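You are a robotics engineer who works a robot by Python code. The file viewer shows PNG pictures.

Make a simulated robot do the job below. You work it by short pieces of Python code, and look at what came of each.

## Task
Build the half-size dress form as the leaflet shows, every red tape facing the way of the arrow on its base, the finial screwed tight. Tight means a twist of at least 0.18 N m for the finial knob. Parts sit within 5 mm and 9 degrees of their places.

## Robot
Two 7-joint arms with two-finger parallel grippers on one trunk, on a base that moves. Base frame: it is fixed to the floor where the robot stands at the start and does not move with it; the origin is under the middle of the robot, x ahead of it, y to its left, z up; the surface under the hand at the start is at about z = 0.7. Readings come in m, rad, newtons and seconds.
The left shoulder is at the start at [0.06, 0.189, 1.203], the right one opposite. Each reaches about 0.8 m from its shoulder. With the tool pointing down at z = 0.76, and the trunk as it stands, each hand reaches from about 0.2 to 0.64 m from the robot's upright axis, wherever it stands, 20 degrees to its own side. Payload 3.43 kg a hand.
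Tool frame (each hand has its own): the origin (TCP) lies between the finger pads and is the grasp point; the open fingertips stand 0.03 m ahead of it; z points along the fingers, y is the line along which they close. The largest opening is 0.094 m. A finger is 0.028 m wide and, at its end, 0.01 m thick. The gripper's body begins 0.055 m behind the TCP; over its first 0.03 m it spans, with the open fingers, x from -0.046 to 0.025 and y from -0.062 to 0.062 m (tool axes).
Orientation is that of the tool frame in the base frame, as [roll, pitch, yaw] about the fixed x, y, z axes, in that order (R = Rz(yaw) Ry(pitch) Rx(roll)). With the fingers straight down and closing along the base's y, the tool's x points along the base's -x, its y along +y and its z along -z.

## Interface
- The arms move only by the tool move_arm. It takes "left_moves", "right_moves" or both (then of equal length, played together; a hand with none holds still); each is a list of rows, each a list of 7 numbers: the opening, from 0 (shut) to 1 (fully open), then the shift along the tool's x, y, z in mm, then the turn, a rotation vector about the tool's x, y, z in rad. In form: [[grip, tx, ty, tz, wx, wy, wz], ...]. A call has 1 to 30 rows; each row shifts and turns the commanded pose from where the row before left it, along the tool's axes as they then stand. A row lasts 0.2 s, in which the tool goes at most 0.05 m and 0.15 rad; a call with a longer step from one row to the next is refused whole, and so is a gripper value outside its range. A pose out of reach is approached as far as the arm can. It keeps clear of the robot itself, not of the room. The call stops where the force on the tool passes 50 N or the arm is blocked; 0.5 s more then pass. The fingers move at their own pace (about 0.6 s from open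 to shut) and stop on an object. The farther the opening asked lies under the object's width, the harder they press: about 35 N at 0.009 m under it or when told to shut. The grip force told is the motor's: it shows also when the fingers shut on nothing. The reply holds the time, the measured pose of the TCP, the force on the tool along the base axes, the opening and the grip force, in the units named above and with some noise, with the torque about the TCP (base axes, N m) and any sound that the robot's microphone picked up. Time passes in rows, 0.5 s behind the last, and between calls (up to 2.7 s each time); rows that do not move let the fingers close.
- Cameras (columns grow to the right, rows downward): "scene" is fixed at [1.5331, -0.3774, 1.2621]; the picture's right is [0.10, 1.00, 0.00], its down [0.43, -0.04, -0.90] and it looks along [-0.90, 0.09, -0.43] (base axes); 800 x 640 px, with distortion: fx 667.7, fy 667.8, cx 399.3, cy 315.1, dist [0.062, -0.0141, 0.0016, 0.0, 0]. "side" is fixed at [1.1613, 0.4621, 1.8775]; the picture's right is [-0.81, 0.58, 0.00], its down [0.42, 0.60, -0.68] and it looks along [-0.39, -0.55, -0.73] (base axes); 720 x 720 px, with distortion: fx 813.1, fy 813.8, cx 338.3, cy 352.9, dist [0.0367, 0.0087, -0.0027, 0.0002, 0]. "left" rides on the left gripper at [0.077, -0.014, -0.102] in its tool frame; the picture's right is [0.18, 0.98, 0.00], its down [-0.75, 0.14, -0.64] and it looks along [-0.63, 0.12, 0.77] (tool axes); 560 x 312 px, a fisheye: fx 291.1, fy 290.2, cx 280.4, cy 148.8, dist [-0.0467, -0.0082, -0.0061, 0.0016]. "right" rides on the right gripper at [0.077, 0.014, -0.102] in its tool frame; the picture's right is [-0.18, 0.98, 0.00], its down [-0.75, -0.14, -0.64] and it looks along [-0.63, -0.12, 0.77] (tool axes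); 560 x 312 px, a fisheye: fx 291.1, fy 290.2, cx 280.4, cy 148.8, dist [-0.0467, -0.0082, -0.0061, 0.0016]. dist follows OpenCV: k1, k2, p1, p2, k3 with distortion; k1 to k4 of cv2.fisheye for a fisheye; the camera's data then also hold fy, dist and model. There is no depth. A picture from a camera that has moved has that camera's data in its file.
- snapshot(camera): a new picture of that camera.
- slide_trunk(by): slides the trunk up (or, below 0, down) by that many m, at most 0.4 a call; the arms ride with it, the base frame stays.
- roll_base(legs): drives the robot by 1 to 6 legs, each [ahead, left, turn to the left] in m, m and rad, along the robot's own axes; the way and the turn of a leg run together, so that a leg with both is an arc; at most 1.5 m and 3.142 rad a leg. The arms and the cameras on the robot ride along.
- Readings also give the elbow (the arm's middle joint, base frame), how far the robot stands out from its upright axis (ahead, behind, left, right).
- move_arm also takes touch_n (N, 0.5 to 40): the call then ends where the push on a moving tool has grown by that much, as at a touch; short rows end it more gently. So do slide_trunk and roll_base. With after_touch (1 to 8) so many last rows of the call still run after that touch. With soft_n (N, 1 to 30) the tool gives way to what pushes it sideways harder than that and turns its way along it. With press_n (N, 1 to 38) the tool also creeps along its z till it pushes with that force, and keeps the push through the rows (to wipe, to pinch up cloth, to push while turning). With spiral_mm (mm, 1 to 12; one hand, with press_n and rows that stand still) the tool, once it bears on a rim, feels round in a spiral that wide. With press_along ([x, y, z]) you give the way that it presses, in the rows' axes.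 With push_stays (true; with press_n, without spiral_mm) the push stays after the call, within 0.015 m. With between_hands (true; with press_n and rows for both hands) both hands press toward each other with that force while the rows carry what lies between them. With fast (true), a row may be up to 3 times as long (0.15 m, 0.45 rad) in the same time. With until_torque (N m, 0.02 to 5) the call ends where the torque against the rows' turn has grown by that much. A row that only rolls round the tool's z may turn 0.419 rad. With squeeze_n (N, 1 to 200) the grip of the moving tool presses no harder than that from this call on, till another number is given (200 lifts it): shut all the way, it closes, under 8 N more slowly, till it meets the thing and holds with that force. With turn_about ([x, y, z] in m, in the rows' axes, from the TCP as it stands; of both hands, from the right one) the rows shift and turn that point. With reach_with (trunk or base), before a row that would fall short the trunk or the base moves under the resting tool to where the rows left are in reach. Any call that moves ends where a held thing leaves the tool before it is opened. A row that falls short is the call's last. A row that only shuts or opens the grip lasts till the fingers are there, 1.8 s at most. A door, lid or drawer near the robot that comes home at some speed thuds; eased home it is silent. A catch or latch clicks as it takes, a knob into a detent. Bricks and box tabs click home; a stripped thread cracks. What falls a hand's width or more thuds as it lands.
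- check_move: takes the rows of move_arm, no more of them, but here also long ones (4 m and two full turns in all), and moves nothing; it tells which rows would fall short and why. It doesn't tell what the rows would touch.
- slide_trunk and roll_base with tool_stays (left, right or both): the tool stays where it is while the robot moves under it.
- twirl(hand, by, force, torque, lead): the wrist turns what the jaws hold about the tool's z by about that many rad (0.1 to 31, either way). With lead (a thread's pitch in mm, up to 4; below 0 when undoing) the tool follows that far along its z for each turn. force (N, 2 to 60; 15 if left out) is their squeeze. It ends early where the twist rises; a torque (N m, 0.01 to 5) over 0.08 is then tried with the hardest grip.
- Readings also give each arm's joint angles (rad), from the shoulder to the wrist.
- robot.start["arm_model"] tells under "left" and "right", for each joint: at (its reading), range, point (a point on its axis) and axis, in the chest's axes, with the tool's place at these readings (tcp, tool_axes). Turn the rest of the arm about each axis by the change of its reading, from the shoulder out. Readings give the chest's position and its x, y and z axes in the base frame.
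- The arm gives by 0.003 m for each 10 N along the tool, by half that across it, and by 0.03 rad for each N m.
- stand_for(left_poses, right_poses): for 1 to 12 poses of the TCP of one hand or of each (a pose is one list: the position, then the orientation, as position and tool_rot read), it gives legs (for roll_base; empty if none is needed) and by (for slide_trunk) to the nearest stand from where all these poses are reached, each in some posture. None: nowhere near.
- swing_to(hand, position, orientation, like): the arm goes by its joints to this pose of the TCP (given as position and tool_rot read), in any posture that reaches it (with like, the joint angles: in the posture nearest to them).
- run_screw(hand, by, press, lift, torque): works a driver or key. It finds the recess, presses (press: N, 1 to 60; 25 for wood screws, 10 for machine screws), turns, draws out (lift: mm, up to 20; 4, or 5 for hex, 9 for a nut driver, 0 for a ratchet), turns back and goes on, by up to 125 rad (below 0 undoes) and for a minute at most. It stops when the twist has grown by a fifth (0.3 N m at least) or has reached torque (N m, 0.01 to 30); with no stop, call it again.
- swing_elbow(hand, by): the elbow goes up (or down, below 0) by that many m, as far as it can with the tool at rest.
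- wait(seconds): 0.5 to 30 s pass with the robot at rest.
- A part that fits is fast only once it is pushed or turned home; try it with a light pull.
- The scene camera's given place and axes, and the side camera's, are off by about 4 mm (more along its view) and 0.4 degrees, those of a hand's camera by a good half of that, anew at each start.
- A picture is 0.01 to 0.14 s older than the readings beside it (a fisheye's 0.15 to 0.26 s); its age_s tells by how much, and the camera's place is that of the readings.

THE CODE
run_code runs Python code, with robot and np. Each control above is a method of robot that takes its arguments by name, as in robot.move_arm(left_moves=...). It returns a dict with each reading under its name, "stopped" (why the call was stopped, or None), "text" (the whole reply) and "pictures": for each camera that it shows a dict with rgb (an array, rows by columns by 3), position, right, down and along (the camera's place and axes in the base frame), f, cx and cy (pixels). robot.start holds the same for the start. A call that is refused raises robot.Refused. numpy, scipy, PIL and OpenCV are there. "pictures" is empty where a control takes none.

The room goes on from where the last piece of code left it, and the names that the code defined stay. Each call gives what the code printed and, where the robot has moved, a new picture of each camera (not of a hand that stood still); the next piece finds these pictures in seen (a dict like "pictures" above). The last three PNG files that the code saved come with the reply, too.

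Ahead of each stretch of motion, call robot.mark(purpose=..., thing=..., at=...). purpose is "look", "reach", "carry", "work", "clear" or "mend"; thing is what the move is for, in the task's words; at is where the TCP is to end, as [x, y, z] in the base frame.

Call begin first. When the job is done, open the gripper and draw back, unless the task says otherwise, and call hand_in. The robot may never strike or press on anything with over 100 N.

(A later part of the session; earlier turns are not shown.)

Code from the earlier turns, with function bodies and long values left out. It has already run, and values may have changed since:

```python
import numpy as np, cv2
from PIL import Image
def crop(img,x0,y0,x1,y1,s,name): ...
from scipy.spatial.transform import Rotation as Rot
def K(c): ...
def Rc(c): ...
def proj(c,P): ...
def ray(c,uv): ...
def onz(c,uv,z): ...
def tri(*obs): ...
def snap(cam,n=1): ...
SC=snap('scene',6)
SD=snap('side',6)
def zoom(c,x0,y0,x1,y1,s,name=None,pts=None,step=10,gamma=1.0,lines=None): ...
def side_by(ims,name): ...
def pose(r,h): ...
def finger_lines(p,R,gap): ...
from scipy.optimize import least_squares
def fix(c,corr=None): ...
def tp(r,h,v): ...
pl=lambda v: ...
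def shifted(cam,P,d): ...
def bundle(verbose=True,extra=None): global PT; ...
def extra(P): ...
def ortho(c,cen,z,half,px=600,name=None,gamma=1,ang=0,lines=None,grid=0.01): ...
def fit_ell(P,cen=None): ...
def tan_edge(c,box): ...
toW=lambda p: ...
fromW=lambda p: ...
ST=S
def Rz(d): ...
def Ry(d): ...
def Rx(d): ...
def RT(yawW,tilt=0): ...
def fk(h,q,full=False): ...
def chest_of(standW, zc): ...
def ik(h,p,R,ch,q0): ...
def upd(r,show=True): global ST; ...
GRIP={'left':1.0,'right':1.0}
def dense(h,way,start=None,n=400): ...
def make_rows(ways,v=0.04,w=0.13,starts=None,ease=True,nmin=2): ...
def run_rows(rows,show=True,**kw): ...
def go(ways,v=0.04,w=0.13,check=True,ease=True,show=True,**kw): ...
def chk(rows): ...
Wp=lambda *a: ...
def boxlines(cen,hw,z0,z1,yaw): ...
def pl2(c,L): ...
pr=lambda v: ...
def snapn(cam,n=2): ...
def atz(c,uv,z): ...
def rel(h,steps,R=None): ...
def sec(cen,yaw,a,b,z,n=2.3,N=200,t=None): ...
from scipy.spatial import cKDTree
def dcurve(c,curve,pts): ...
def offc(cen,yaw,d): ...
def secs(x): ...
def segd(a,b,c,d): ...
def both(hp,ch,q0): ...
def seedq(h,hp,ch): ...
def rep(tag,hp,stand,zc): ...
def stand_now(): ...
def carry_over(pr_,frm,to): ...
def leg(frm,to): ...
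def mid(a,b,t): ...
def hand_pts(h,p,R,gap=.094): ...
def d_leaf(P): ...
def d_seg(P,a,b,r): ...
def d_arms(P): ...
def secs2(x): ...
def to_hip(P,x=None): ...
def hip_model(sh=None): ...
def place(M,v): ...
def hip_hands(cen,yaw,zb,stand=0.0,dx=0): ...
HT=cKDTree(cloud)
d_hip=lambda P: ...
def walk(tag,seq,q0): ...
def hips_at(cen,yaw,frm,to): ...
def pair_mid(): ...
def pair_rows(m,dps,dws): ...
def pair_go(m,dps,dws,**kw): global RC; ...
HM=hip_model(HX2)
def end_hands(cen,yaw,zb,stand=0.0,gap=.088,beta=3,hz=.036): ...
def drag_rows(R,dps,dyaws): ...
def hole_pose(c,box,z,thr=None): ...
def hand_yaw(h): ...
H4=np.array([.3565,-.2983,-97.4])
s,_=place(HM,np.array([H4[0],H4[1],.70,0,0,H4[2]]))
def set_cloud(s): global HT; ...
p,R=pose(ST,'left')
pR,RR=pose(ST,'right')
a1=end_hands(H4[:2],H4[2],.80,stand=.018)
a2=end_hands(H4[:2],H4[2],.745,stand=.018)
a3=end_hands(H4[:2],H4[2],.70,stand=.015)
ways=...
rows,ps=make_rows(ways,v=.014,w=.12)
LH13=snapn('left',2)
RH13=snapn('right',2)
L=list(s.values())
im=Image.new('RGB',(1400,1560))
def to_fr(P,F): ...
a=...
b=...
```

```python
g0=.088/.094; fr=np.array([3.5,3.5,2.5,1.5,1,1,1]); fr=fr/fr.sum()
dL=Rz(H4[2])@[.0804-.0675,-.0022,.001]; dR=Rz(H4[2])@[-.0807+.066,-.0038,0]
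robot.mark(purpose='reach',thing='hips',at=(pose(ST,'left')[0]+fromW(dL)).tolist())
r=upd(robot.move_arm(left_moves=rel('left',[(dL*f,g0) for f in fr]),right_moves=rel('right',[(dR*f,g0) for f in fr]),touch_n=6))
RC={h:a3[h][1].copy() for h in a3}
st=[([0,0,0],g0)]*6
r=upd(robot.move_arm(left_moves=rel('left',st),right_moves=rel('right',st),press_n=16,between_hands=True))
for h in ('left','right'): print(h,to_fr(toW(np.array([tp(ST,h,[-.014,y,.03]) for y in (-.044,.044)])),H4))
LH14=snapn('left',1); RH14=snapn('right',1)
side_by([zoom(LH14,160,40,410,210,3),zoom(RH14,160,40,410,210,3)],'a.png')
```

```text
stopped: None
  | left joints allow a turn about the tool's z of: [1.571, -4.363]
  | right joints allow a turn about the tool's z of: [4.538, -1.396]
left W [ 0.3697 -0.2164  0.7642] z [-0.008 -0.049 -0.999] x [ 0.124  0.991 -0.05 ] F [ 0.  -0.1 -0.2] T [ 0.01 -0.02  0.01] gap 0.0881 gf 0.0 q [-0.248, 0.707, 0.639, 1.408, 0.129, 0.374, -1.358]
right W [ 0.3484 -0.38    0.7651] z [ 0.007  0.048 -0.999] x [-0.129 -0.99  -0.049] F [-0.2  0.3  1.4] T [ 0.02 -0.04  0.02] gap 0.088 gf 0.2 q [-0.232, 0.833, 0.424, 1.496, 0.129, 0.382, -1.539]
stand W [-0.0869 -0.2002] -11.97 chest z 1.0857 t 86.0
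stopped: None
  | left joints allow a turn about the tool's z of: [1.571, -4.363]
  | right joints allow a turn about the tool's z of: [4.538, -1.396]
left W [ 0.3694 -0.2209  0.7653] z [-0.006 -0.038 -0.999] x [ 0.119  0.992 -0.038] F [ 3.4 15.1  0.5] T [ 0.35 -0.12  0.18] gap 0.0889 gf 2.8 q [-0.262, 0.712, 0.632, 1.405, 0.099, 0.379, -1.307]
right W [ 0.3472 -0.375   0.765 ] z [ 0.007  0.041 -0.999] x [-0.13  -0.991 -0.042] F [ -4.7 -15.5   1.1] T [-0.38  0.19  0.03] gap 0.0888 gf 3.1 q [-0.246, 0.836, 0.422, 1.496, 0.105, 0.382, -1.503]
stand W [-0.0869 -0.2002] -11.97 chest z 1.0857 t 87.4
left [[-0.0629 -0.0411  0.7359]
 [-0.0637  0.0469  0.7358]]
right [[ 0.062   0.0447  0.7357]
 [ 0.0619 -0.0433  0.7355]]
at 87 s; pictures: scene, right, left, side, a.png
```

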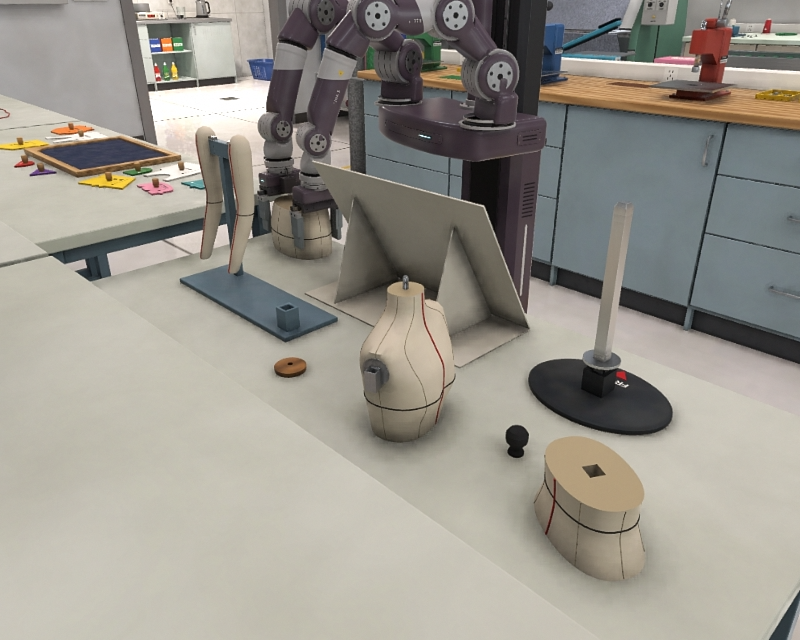

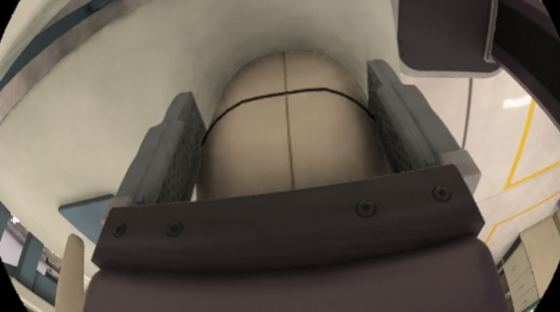

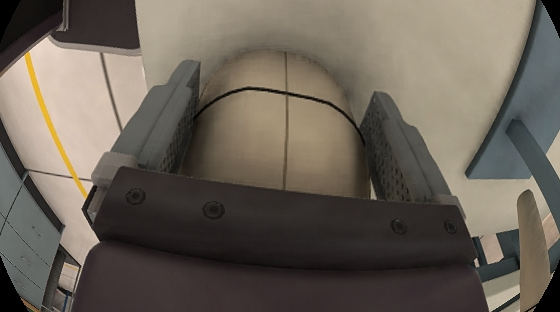

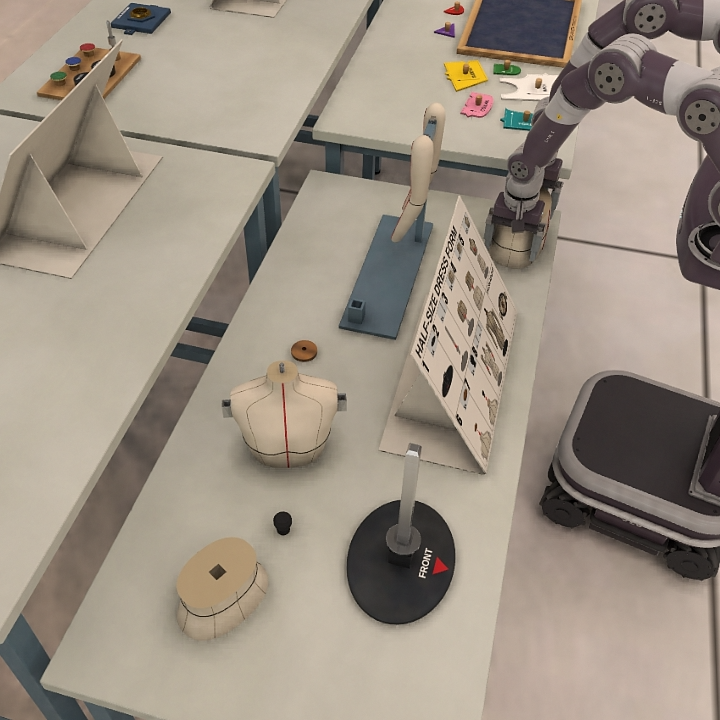

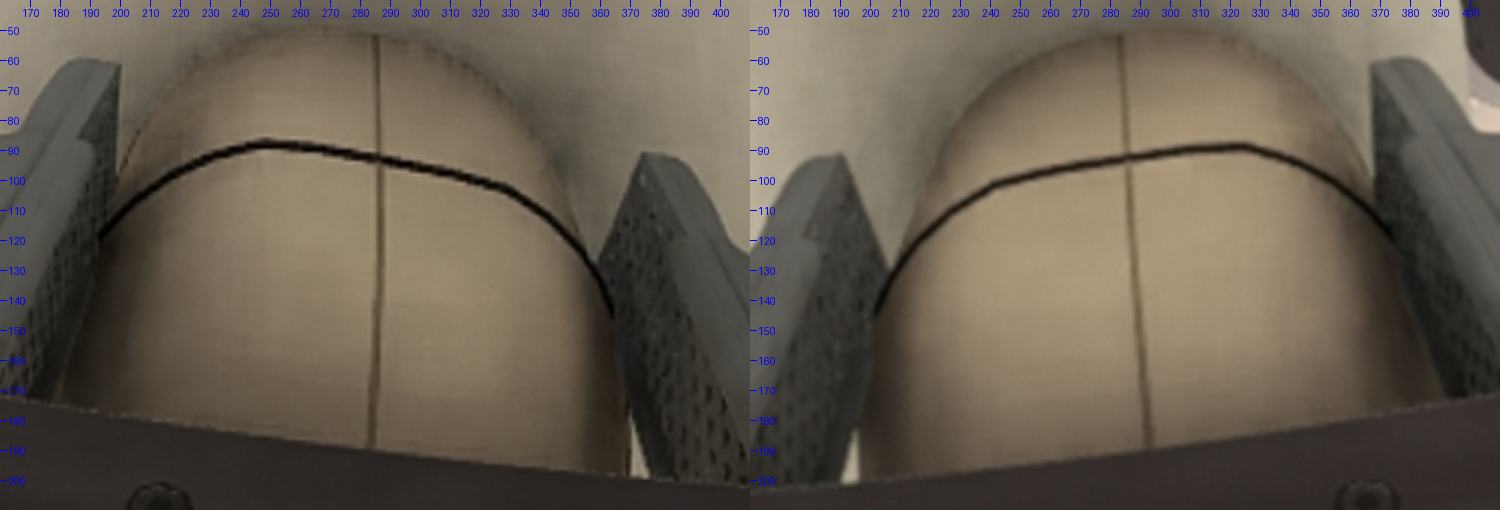

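```python
robot.mark(purpose='carry',thing='hips',at=(pose(ST,'left')[0]+[0,0,.02]).tolist())
st=[([0,0,0],0)]*6
r=upd(robot.move_arm(left_moves=rel('left',st),right_moves=rel('right',st),press_n=18,between_hands=True,squeeze_n=22)); GRIP['left']=GRIP['right']=0
LH14=snapn('left',2); RH14=snapn('right',2); ST14=dict(ST)
for h in ('left','right'): print(h,to_fr(toW(np.array([tp(ST,h,[-.014,y,.03]) for y in (-.044,.044)])),H4))
r=upd(robot.slide_trunk(by=0.02))
LH15=snapn('left',2); RH15=snapn('right',2)
im=Image.new('RGB',(1500,1100))
for i,c in enumerate((LH14,LH15,RH14,RH15)): im.paste(zoom(c,160,40,410,210,3),((i%2)*750,(i//2)*550))
im.save('a.png')
```

```text
stopped: None
  | left joints allow a turn about the tool's z of: [1.571, -4.363]
  | right joints allow a turn about the tool's z of: [4.538, -1.396]
left W [ 0.369  -0.2209  0.7653] z [-0.005 -0.039 -0.999] x [ 0.116  0.992 -0.039] F [ 2.6 18.8  0. ] T [ 0.26 -1.02  0.19] gap 0.0884 gf 20.7 q [-0.264, 0.712, 0.634, 1.407, 0.101, 0.377, -1.306]
right W [ 0.3471 -0.3746  0.765 ] z [ 0.002  0.035 -0.999] x [-0.128 -0.991 -0.035] F [ -2.9 -17.1   0.8] T [-0.31  1.   -0.02] gap 0.0884 gf 20.8 q [-0.25, 0.836, 0.422, 1.496, 0.094, 0.384, -1.492]
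stand W [-0.0869 -0.2002] -11.97 chest z 1.0858 t 89.0
left [[-0.0627 -0.0414  0.7359]
 [-0.0638  0.0466  0.7358]]
right [[ 0.0618  0.0444  0.7354]
 [ 0.0619 -0.0436  0.7356]]
stopped: None
left W [ 0.3687 -0.2199  0.7823] z [-0.007 -0.036 -0.999] x [ 0.117  0.992 -0.037] F [ 4.1 18.8 -1.5] T [ 0.27 -0.08  0.29] gap 0.0883 gf 19.5 q [-0.264, 0.709, 0.632, 1.408, 0.098, 0.38, -1.302]
right W [ 0.3482 -0.3768  0.7828] z [ 0.002  0.034 -0.999] x [-0.129 -0.991 -0.034] F [ -4.9 -19.1  -0.5] T [-0.18  0.12  0.1 ] gap 0.0887 gf 20.1 q [-0.25, 0.834, 0.419, 1.501, 0.091, 0.384, -1.487]
stand W [-0.0869 -0.2002] -11.97 chest z 1.1032 t 90.0
at 90 s; pictures: scene, right, left, side, a.png
```

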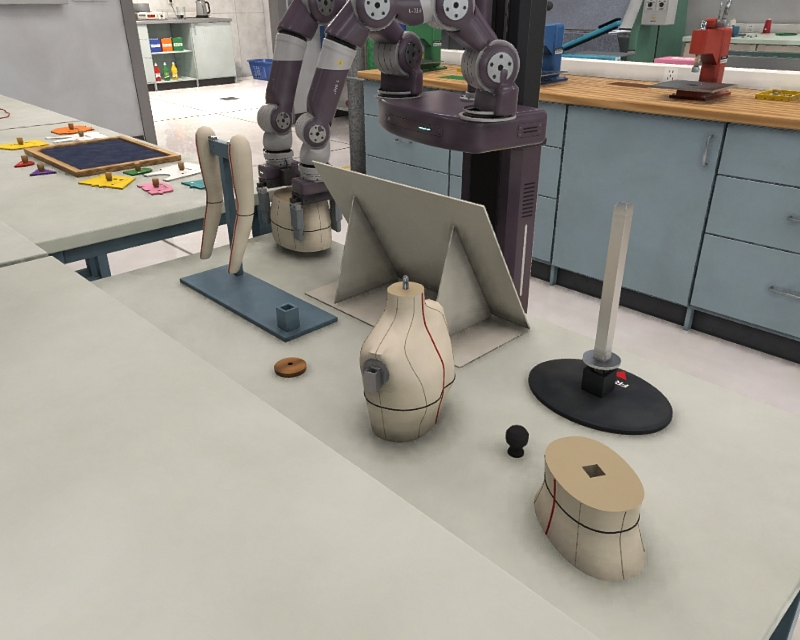

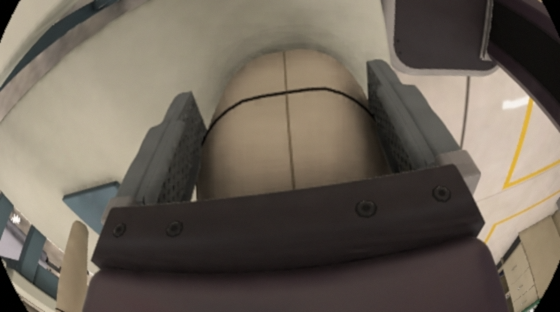

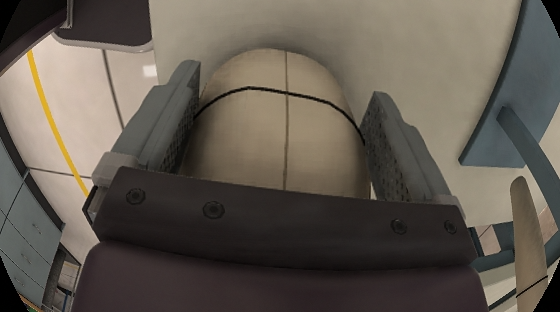

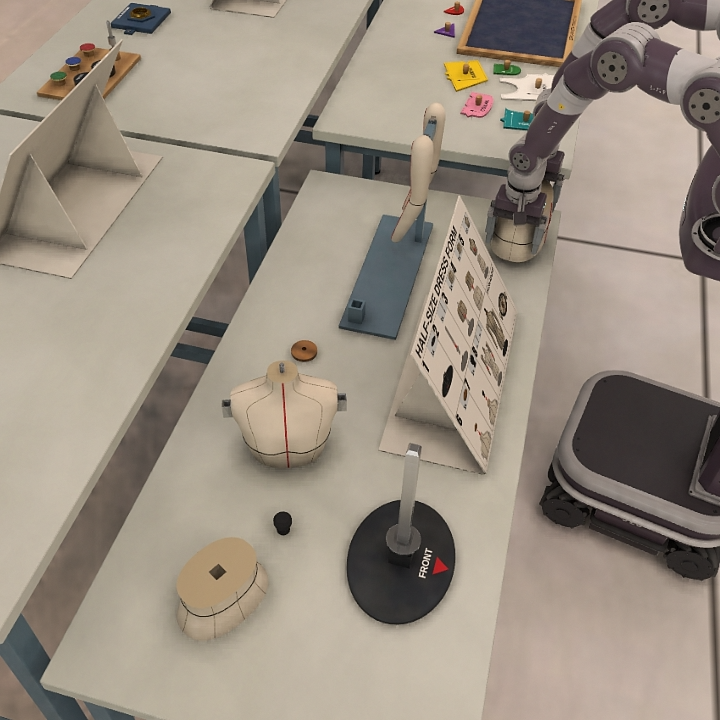

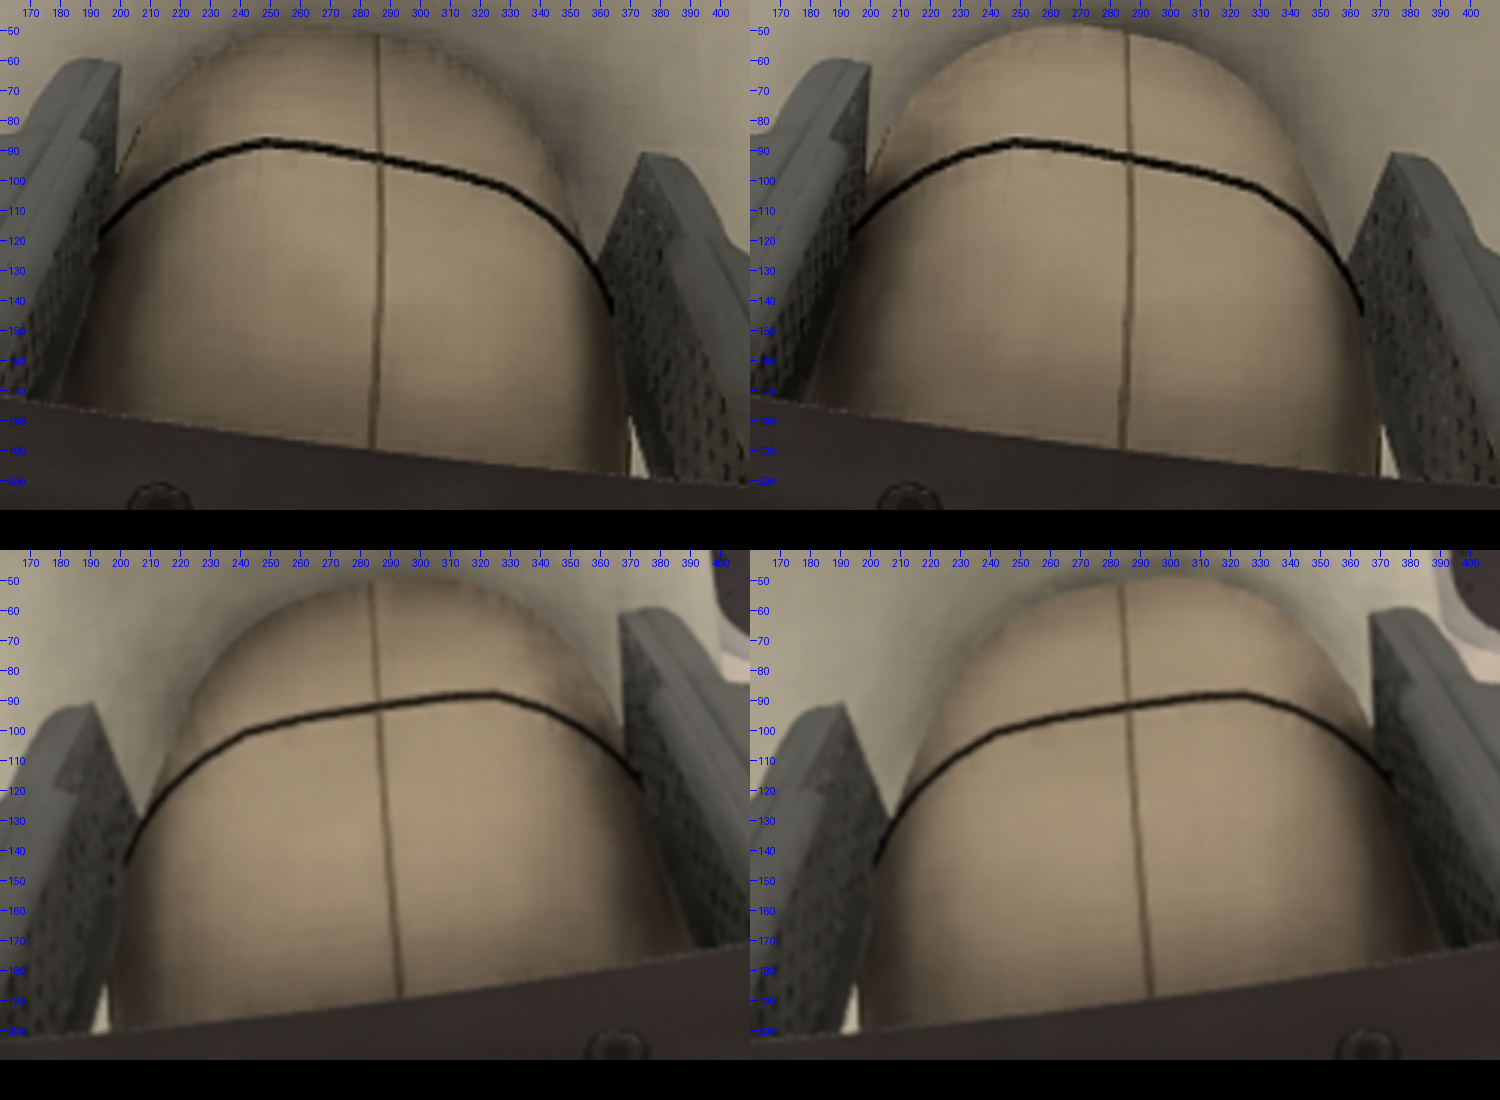

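```python
def pair_frame(st):
    a=toW(tp(st,'left',[-.014,0,.03])); b=toW(tp(st,'right',[-.014,0,.03])); d=b-a
    return (a+b)/2,np.degrees(np.arctan2(d[1],d[0])),np.degrees(np.arcsin(d[2]/np.linalg.norm(d)))
m14,y14,_=pair_frame(ST14); HOFF=(np.array([H4[0],H4[1],.70])-m14)@Rz(y14); HDY=H4[2]-y14; print(HOFF,HDY)
def hips_now():
    m,y,ro=pair_frame(ST); return m+Rz(y)@HOFF,y+HDY,ro
polew=toW(PT['pole2']); print(polew,ST['trunk travel left (down, up)'])
robot.mark(purpose='carry',thing='hips',at=Wp(polew[0],polew[1]+.077,1.09).tolist())
r=upd(robot.slide_trunk(by=min(.312,ST['trunk travel left (down, up)'][1]-.001)))
c,y,ro=hips_now(); print(c,y,ro); sN=stand_now()
dy=-91.3-y; rel_=Rz(dy)@np.array([c[0]-sN[0],c[1]-sN[1],0]); S3=np.array([polew[0]-rel_[0],polew[1]-rel_[1],sN[2]+dy]); print(S3,leg(sN,S3))
LH16=snapn('left',1); RH16=snapn('right',1)
side_by([zoom(LH16,160,40,410,210,3),zoom(RH16,160,40,410,210,3)],'a.png')
```

```text
[ 0.0007 -0.0015 -0.0357] 1.0211946533551384
[0.4421 0.5435 1.0021] [-0.678, 0.312]
stopped: None
left W [ 0.3696 -0.2205  1.0942] z [-0.007 -0.036 -0.999] x [ 0.117  0.992 -0.037] F [ 5.3 17.3 -2.2] T [ 0.34 -0.06  0.24] gap 0.0883 gf 19.5 q [-0.265, 0.717, 0.62, 1.417, 0.094, 0.375, -1.3]
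right W [ 0.3472 -0.376   1.0936] z [ 0.002  0.037 -0.999] x [-0.13  -0.991 -0.037] F [ -4.6 -17.5  -0.9] T [-0.23  0.02  0.04] gap 0.0887 gf 20.1 q [-0.25, 0.843, 0.405, 1.511, 0.096, 0.377, -1.491]
stand W [-0.0869 -0.2002] -11.97 chest z 1.4156 t 94.5
[ 0.3568 -0.2987  1.0287] -97.47052672336022 -0.27082668671324983
[-0.0096  0.5937 -5.7975] [-0.04628704837577157, 0.796775143168477, 0.10769600790493324]
at 95 s; pictures: scene, right, left, side, a.png
```

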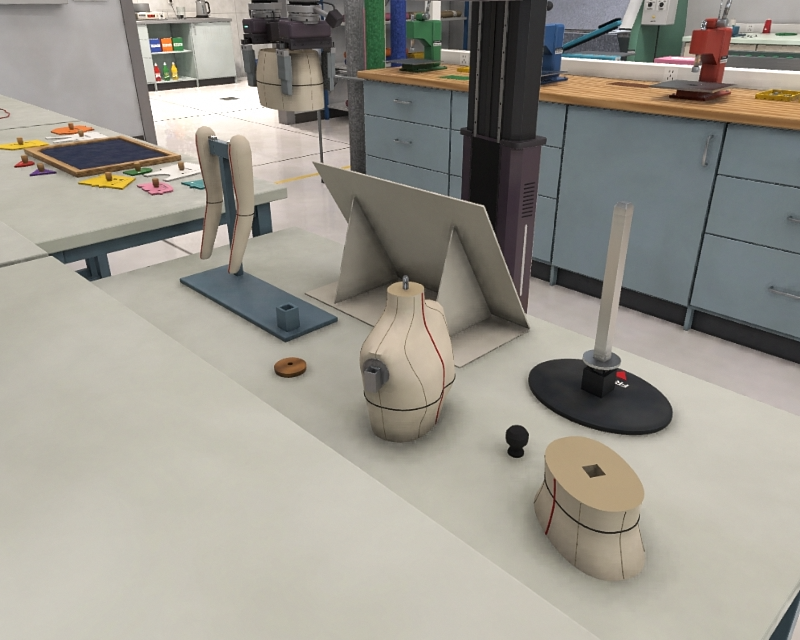

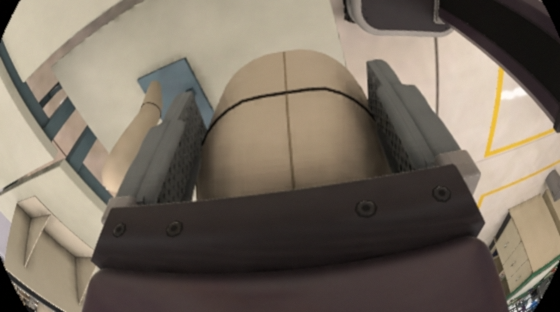

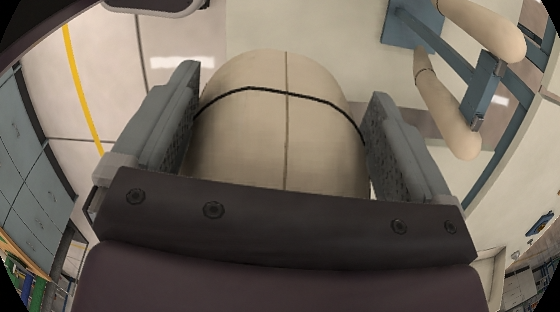

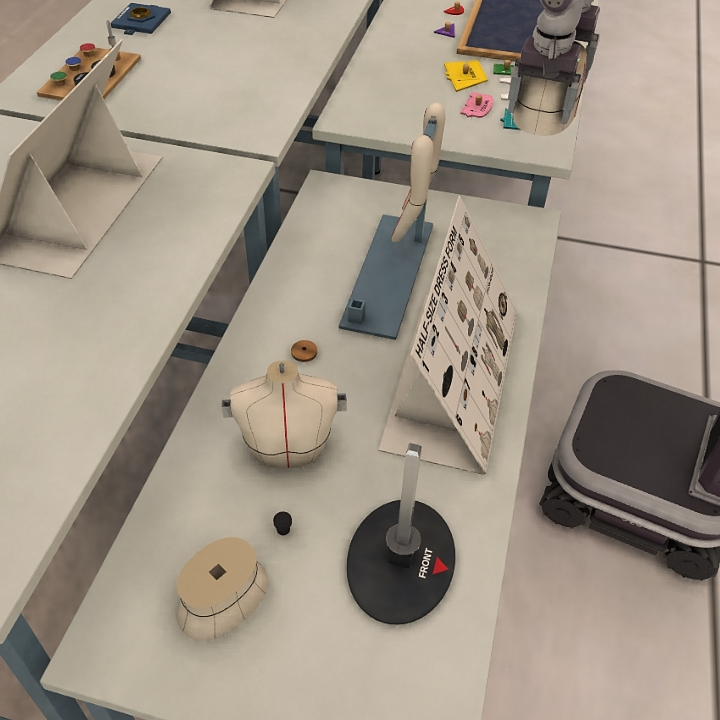

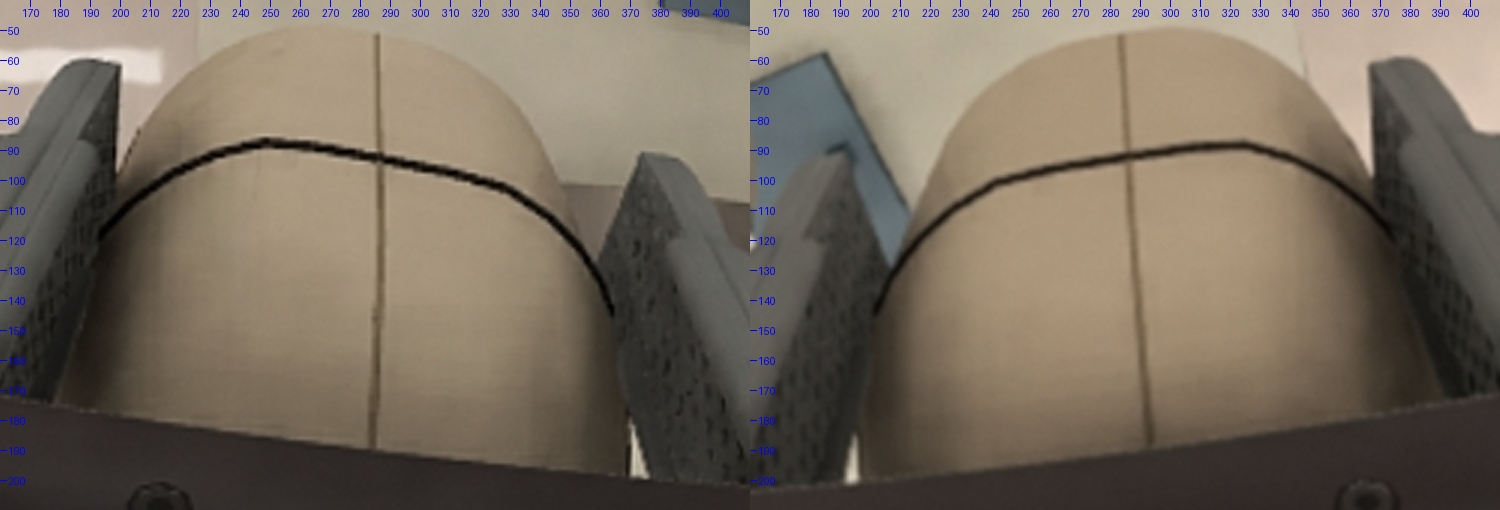

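```python
r=upd(robot.roll_base(legs=[leg(sN,S3)]))
c,y,ro=hips_now(); print(c,y,ro)
SC17=snapn('scene',3); SD17=snapn('side',3); LH17=snapn('left',2); RH17=snapn('right',2); ST17=dict(ST)
s,_=place(HM,np.array([*c,0,0,y])); L=list(s.values())+boxlines(PT['pole2'],.0088,.9,.996,37.7)+boxlines(fromW(c),.0093,c[2],c[2],y-51)
side_by([zoom(SC17,540,70,720,250,4.5,lines=pl2(SC,L)),zoom(SD17,330,310,500,510,4.2,lines=pl2(SD,L))],'a.png')
side_by([zoom(LH17,160,0,410,210,3,lines=pl2(LH17,L)),zoom(RH17,160,0,410,210,3,lines=pl2(RH17,L))],'b.png')
```

```text
stopped: None
left W [0.4465 0.6012 1.094 ] z [-0.005 -0.038 -0.999] x [ 0.016  0.999 -0.038] F [ 2.6 19.4 -1. ] T [0.27 0.18 0.27] gap 0.0885 gf 20.1 q [-0.264, 0.714, 0.62, 1.419, 0.096, 0.379, -1.302]
right W [0.442  0.4456 1.0946] z [-0.002  0.04  -0.999] x [-0.026 -0.999 -0.04 ] F [ -3.7 -18.1  -1.6] T [-0.26 -0.13  0.14] gap 0.0886 gf 20.3 q [-0.248, 0.841, 0.405, 1.511, 0.103, 0.379, -1.501]
stand W [-0.0057  0.576 ] -6.18 chest z 1.4145 t 99.0
[0.4427 0.5227 1.0292] -90.71274706572449 0.2881532103461647
at 99 s; pictures: scene, right, left, side, a.png, b.png
```

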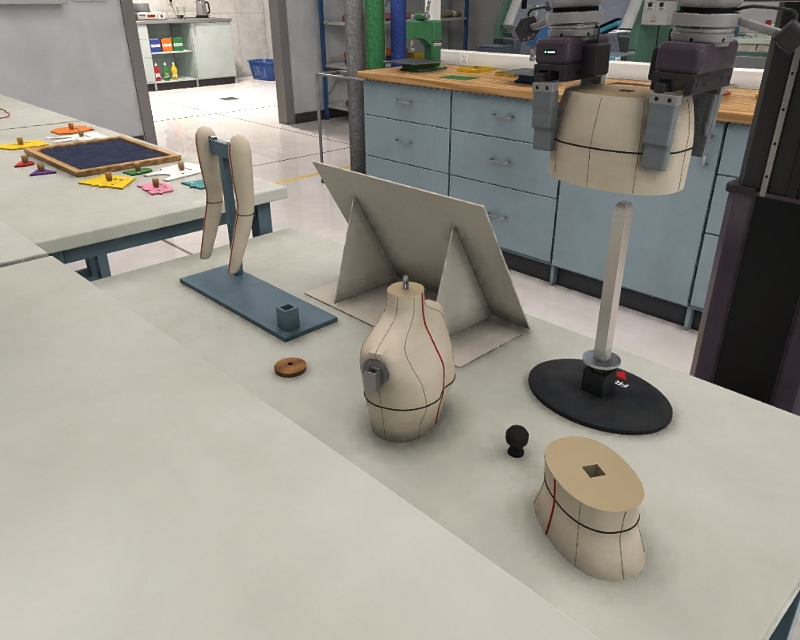

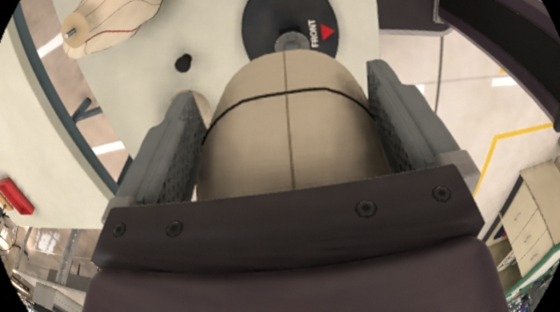

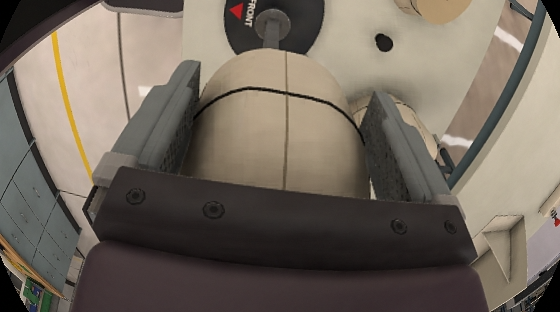

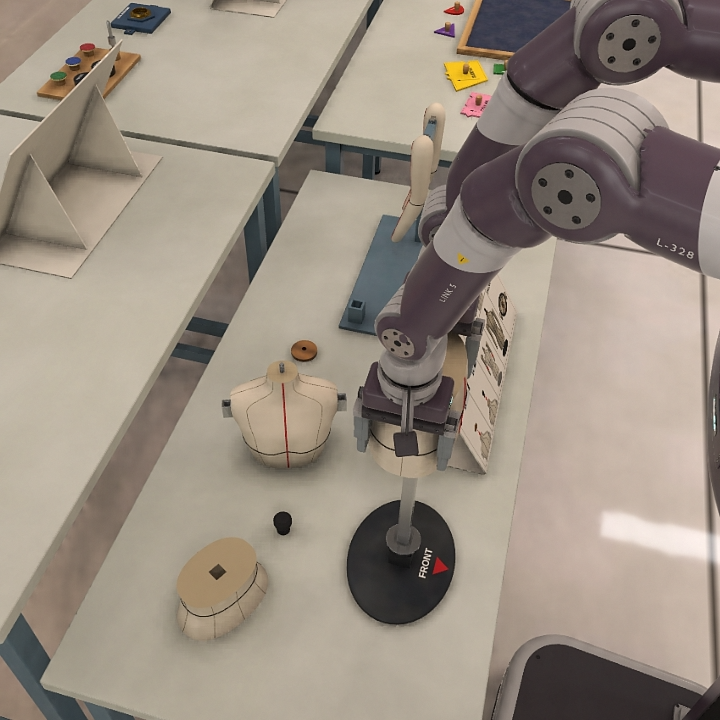

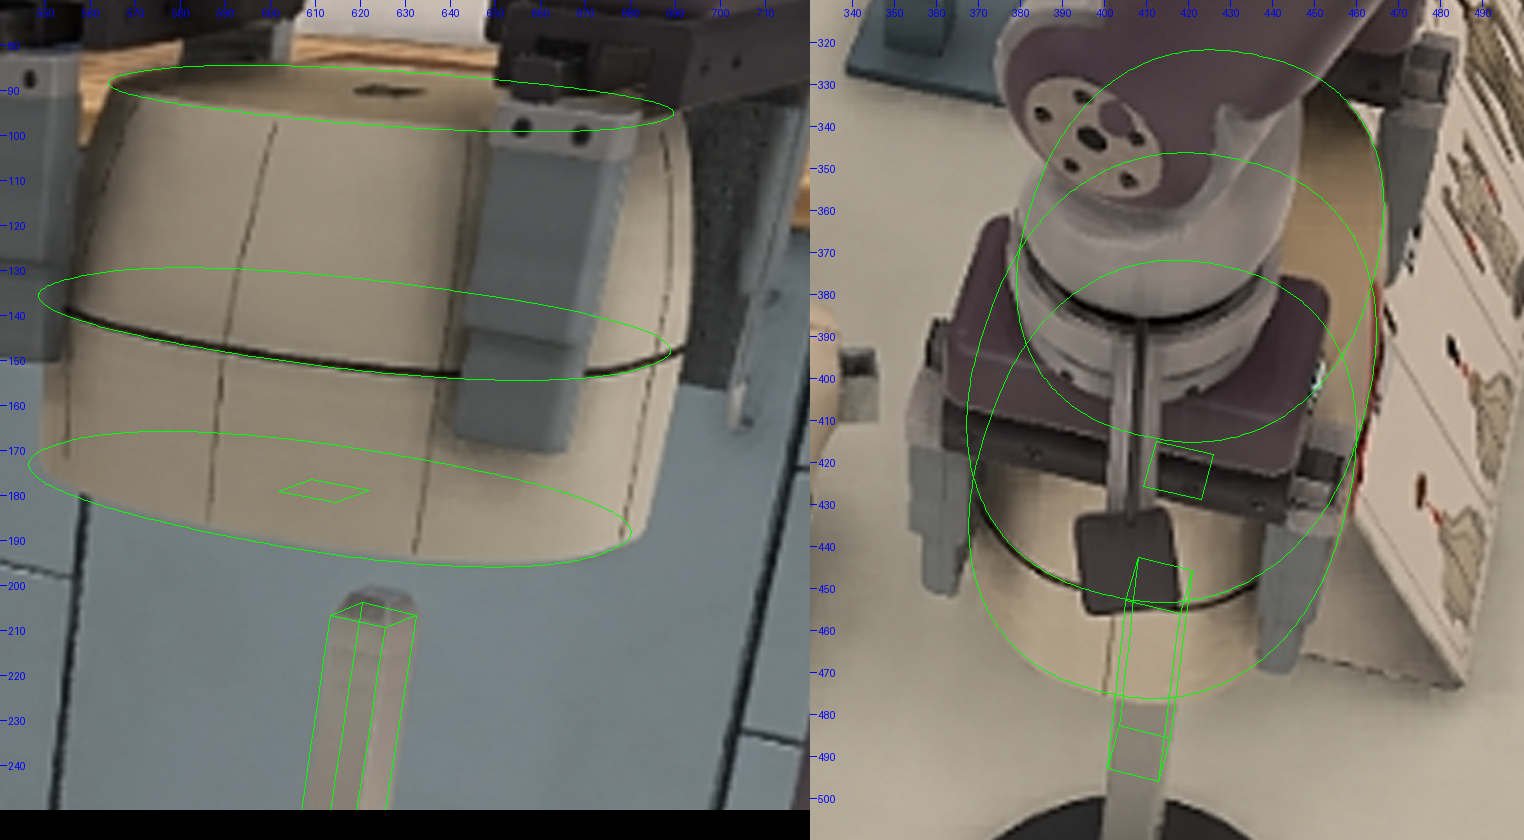

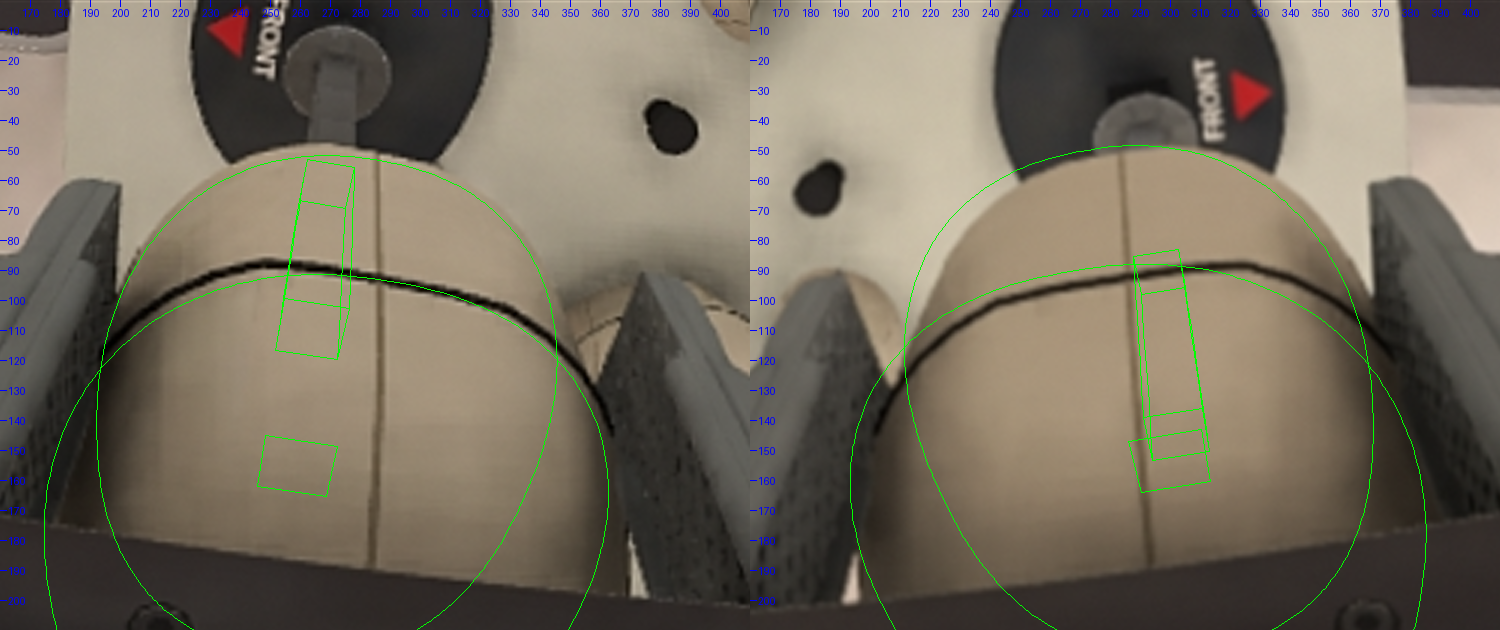

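```python
zoom(SC17,575,75,705,225,9,'a.png',gamma=.8)
side_by([zoom(LH17,255,5,315,105,9,step=5),zoom(RH17,255,25,315,105,9,step=5),zoom(SD17,385,440,425,490,12,step=5)],'b.png')
```

```text
at 99 s; pictures: a.png, b.png
```

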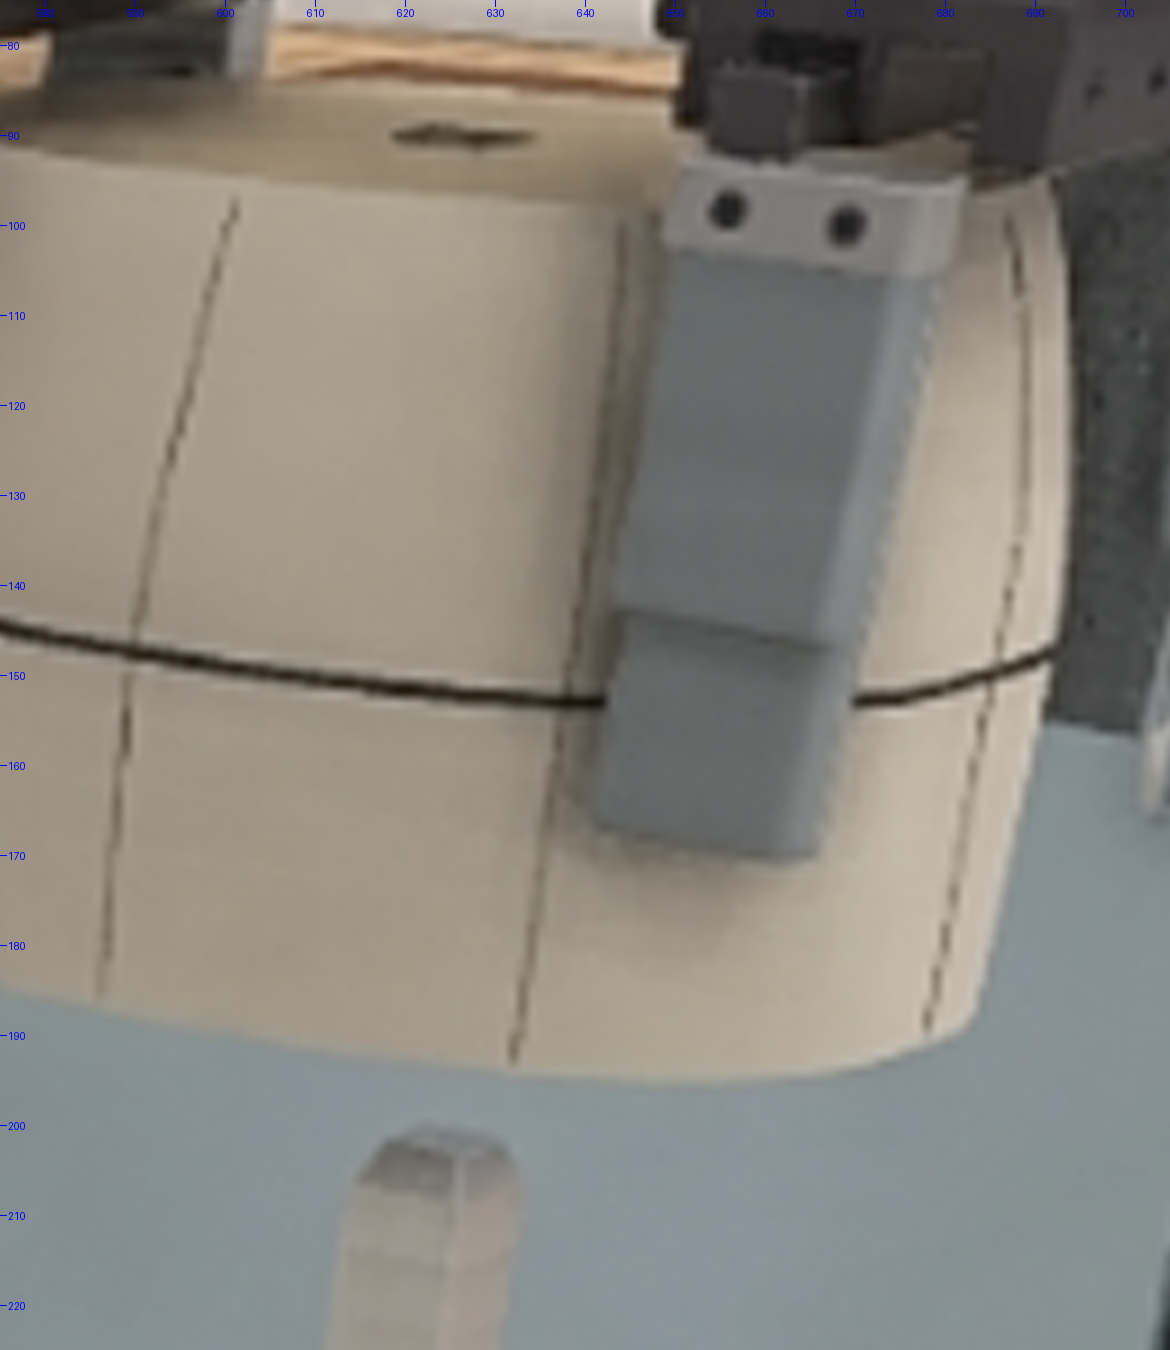

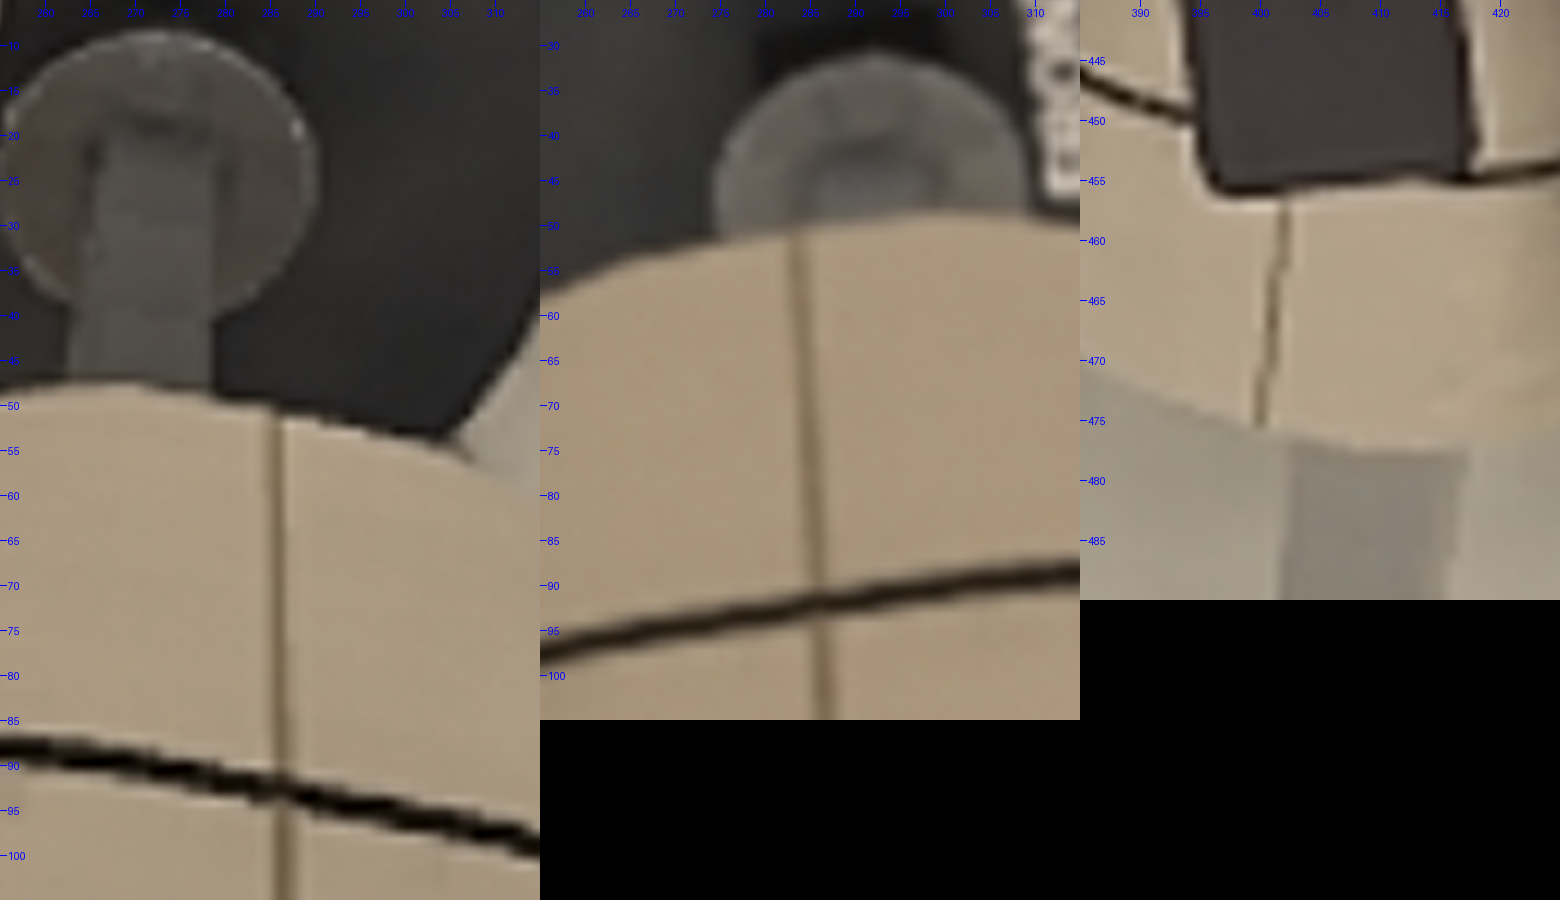

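```python
sc,sd=fix(SC),fix(SD); lh,rh=fix(LH17),fix(RH17)
def r(x):
    R=Rot.from_euler('xyz',x[3:6],degrees=True).as_matrix(); aB,aO,aT,bT,bB,bO,zB,ys=x[6:14]
    W=lambda v:fromW(R@np.array(v)+x[:3])
    ob=[(sc,W([0,0,.11]),(626.4,90.1),.4),(sc,W([0,bT,.109]),(601.3,96.5),.6),(sc,W([0,bB,zB]),(589.8,147.5),.4),(sc,W([0,bO,.001]),(586.1,186.3),.6),
        (sc,W([-aT,ys,.109]),(686.6,97),.7),(sc,W([-aB,ys,zB]),(685.2,150),.4),(sc,W([-aO,ys,.001]),(677.9,190),.5),(sd,W([-aO,ys,.001]),(399.8,475.6),.5),
        (lh,W([-aB,ys,zB]),(286.4,92.6),1.5),(lh,W([-aO,ys,.001]),(285.4,50.6),1.5),(rh,W([aB,ys,zB]),(286.1,92),1.5),(rh,W([aO,ys,.001]),(283.5,50.8),1.5)]
    return np.r_[np.concatenate([(proj(c_,P)[0]-uv)/sg for c_,P,uv,sg in ob]),(aB-.0893)/.001,(aO-.0875)/.002,(aT-.0775)/.001,(bT-.0525)/.001,(bB-.0645)/.001,(bO-.062)/.002,(zB-.0495)/.001,ys/.001]
o=least_squares(r,[*c,0,0,y,.0893,.0875,.0775,.0525,.0645,.062,.0495,0],x_scale=[.001]*3+[1]*3+[.001]*8); print(o.x,np.sqrt(np.mean(o.fun**2))); print(o.fun.round(1))
print('by hands',c,y)
print('collar by left',toW(onz(lh,(272.4,24.6),.7655)),'by right',toW(onz(rh,(291.8,47.5),.7655)),'fixed',toW(tri((sc,(601.5,357.8)),(sd,(403,538.8)))[0]))
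print('pole top',toW(tri((sc,(623.5,201.6)),(sd,(413.5,447.2)))[0]))
HF=o.x
```

```text
[  0.4416   0.5248   1.0304  -0.3077   0.3148 -93.1146   0.0886   0.0888   0.078    0.0528   0.0642   0.062    0.0497   0.0006] 0.46174687023471767
[-0.5  0.3  0.2 -1.2 -0.2  0.1  0.   0.1 -0.4 -0.1  0.7  0.4  0.6  1.   0.2 -0.7  0.   0.5  0.1  0.4 -0.1  0.3  0.4  0.2 -0.7  0.6  0.5  0.3 -0.3  0.   0.2
  0.6]
by hands [0.4427 0.5227 1.0292] -90.71274706572449
collar by left [0.4411 0.5449 0.7655] by right [0.4414 0.5434 0.7655] fixed [0.4408 0.5448 0.7663]
pole top [0.4421 0.5438 1.0024]
at 99 s; pictures: none, as the robot has not moved
```

```python
def pair_rows(m,dps,dws):
    out={}
    for h in ('left','right'):
        p,R=pose(ST,h); a=p-m; out[h]=[]
        for dp,dw in zip(dps,dws):
            Q=Rot.from_rotvec(dw).as_matrix(); d=dp+Q@a-a
            out[h].append([0,*(R.T@d*1000).tolist(),*(R.T@dw).tolist()]); R=Q@R; a=Q@a
    return out
def pair_go(m,dps,dws,**kw):
    rows=pair_rows(m,dps,dws)
    r=upd(robot.move_arm(left_moves=rows['left'],right_moves=rows['right'],press_n=18,between_hands=True,**kw)); print('hips',hips_now(),r.get('left_mean force'),r.get('right_mean force')); return r
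cH0=hips_now()
f=np.array([.5,1,1,1,1,1,.5]); f=f/f.sum()
robot.mark(purpose='carry',thing='hips',at=Wp(.446,.62,.831).tolist())
r=pair_go(fromW(HF[:3]),np.outer(f,Wp(.0005,.019,-.021)),np.outer(f,[0,0,np.radians(1.7)]))
SC18=snapn('scene',3); SD18=snapn('side',3); LH18=snapn('left',2); RH18=snapn('right',2)
zoom(SC18,575,85,715,235,9,'a.png',gamma=.8)
side_by([zoom(LH18,255,5,315,105,9,step=5),zoom(RH18,255,5,315,105,9,step=5),zoom(SD18,380,460,425,515,12,step=5)],'b.png')
```

```text
stopped: None
  | left joints allow a turn about the tool's z of: [1.571, -4.363]
  | right joints allow a turn about the tool's z of: [4.538, -1.396]
left W [0.4463 0.6218 1.0729] z [ 0.001 -0.036 -0.999] x [-0.014  0.999 -0.036] F [ 1.6 17.  -1.9] T [ 0.5  -0.12  0.24] gap 0.0885 gf 19.6 q [-0.223, 0.75, 0.648, 1.41, 0.108, 0.319, -1.326]
right W [0.4453 0.466  1.0727] z [-0.001  0.04  -0.999] x [ 0.005 -0.999 -0.04 ] F [ -1.8 -17.2  -2. ] T [-0.58  0.14  0.01] gap 0.0886 gf 19.7 q [-0.291, 0.911, 0.403, 1.456, 0.105, 0.365, -1.489]
stand W [-0.0056  0.5759] -6.18 chest z 1.415 t 100.9
hips (array([0.4443, 0.5433, 1.0077]), np.float64(-89.5711233441887), np.float64(-0.06364789037818884)) None None
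at 101 s; pictures: scene, right, left, side, a.png, b.png
```

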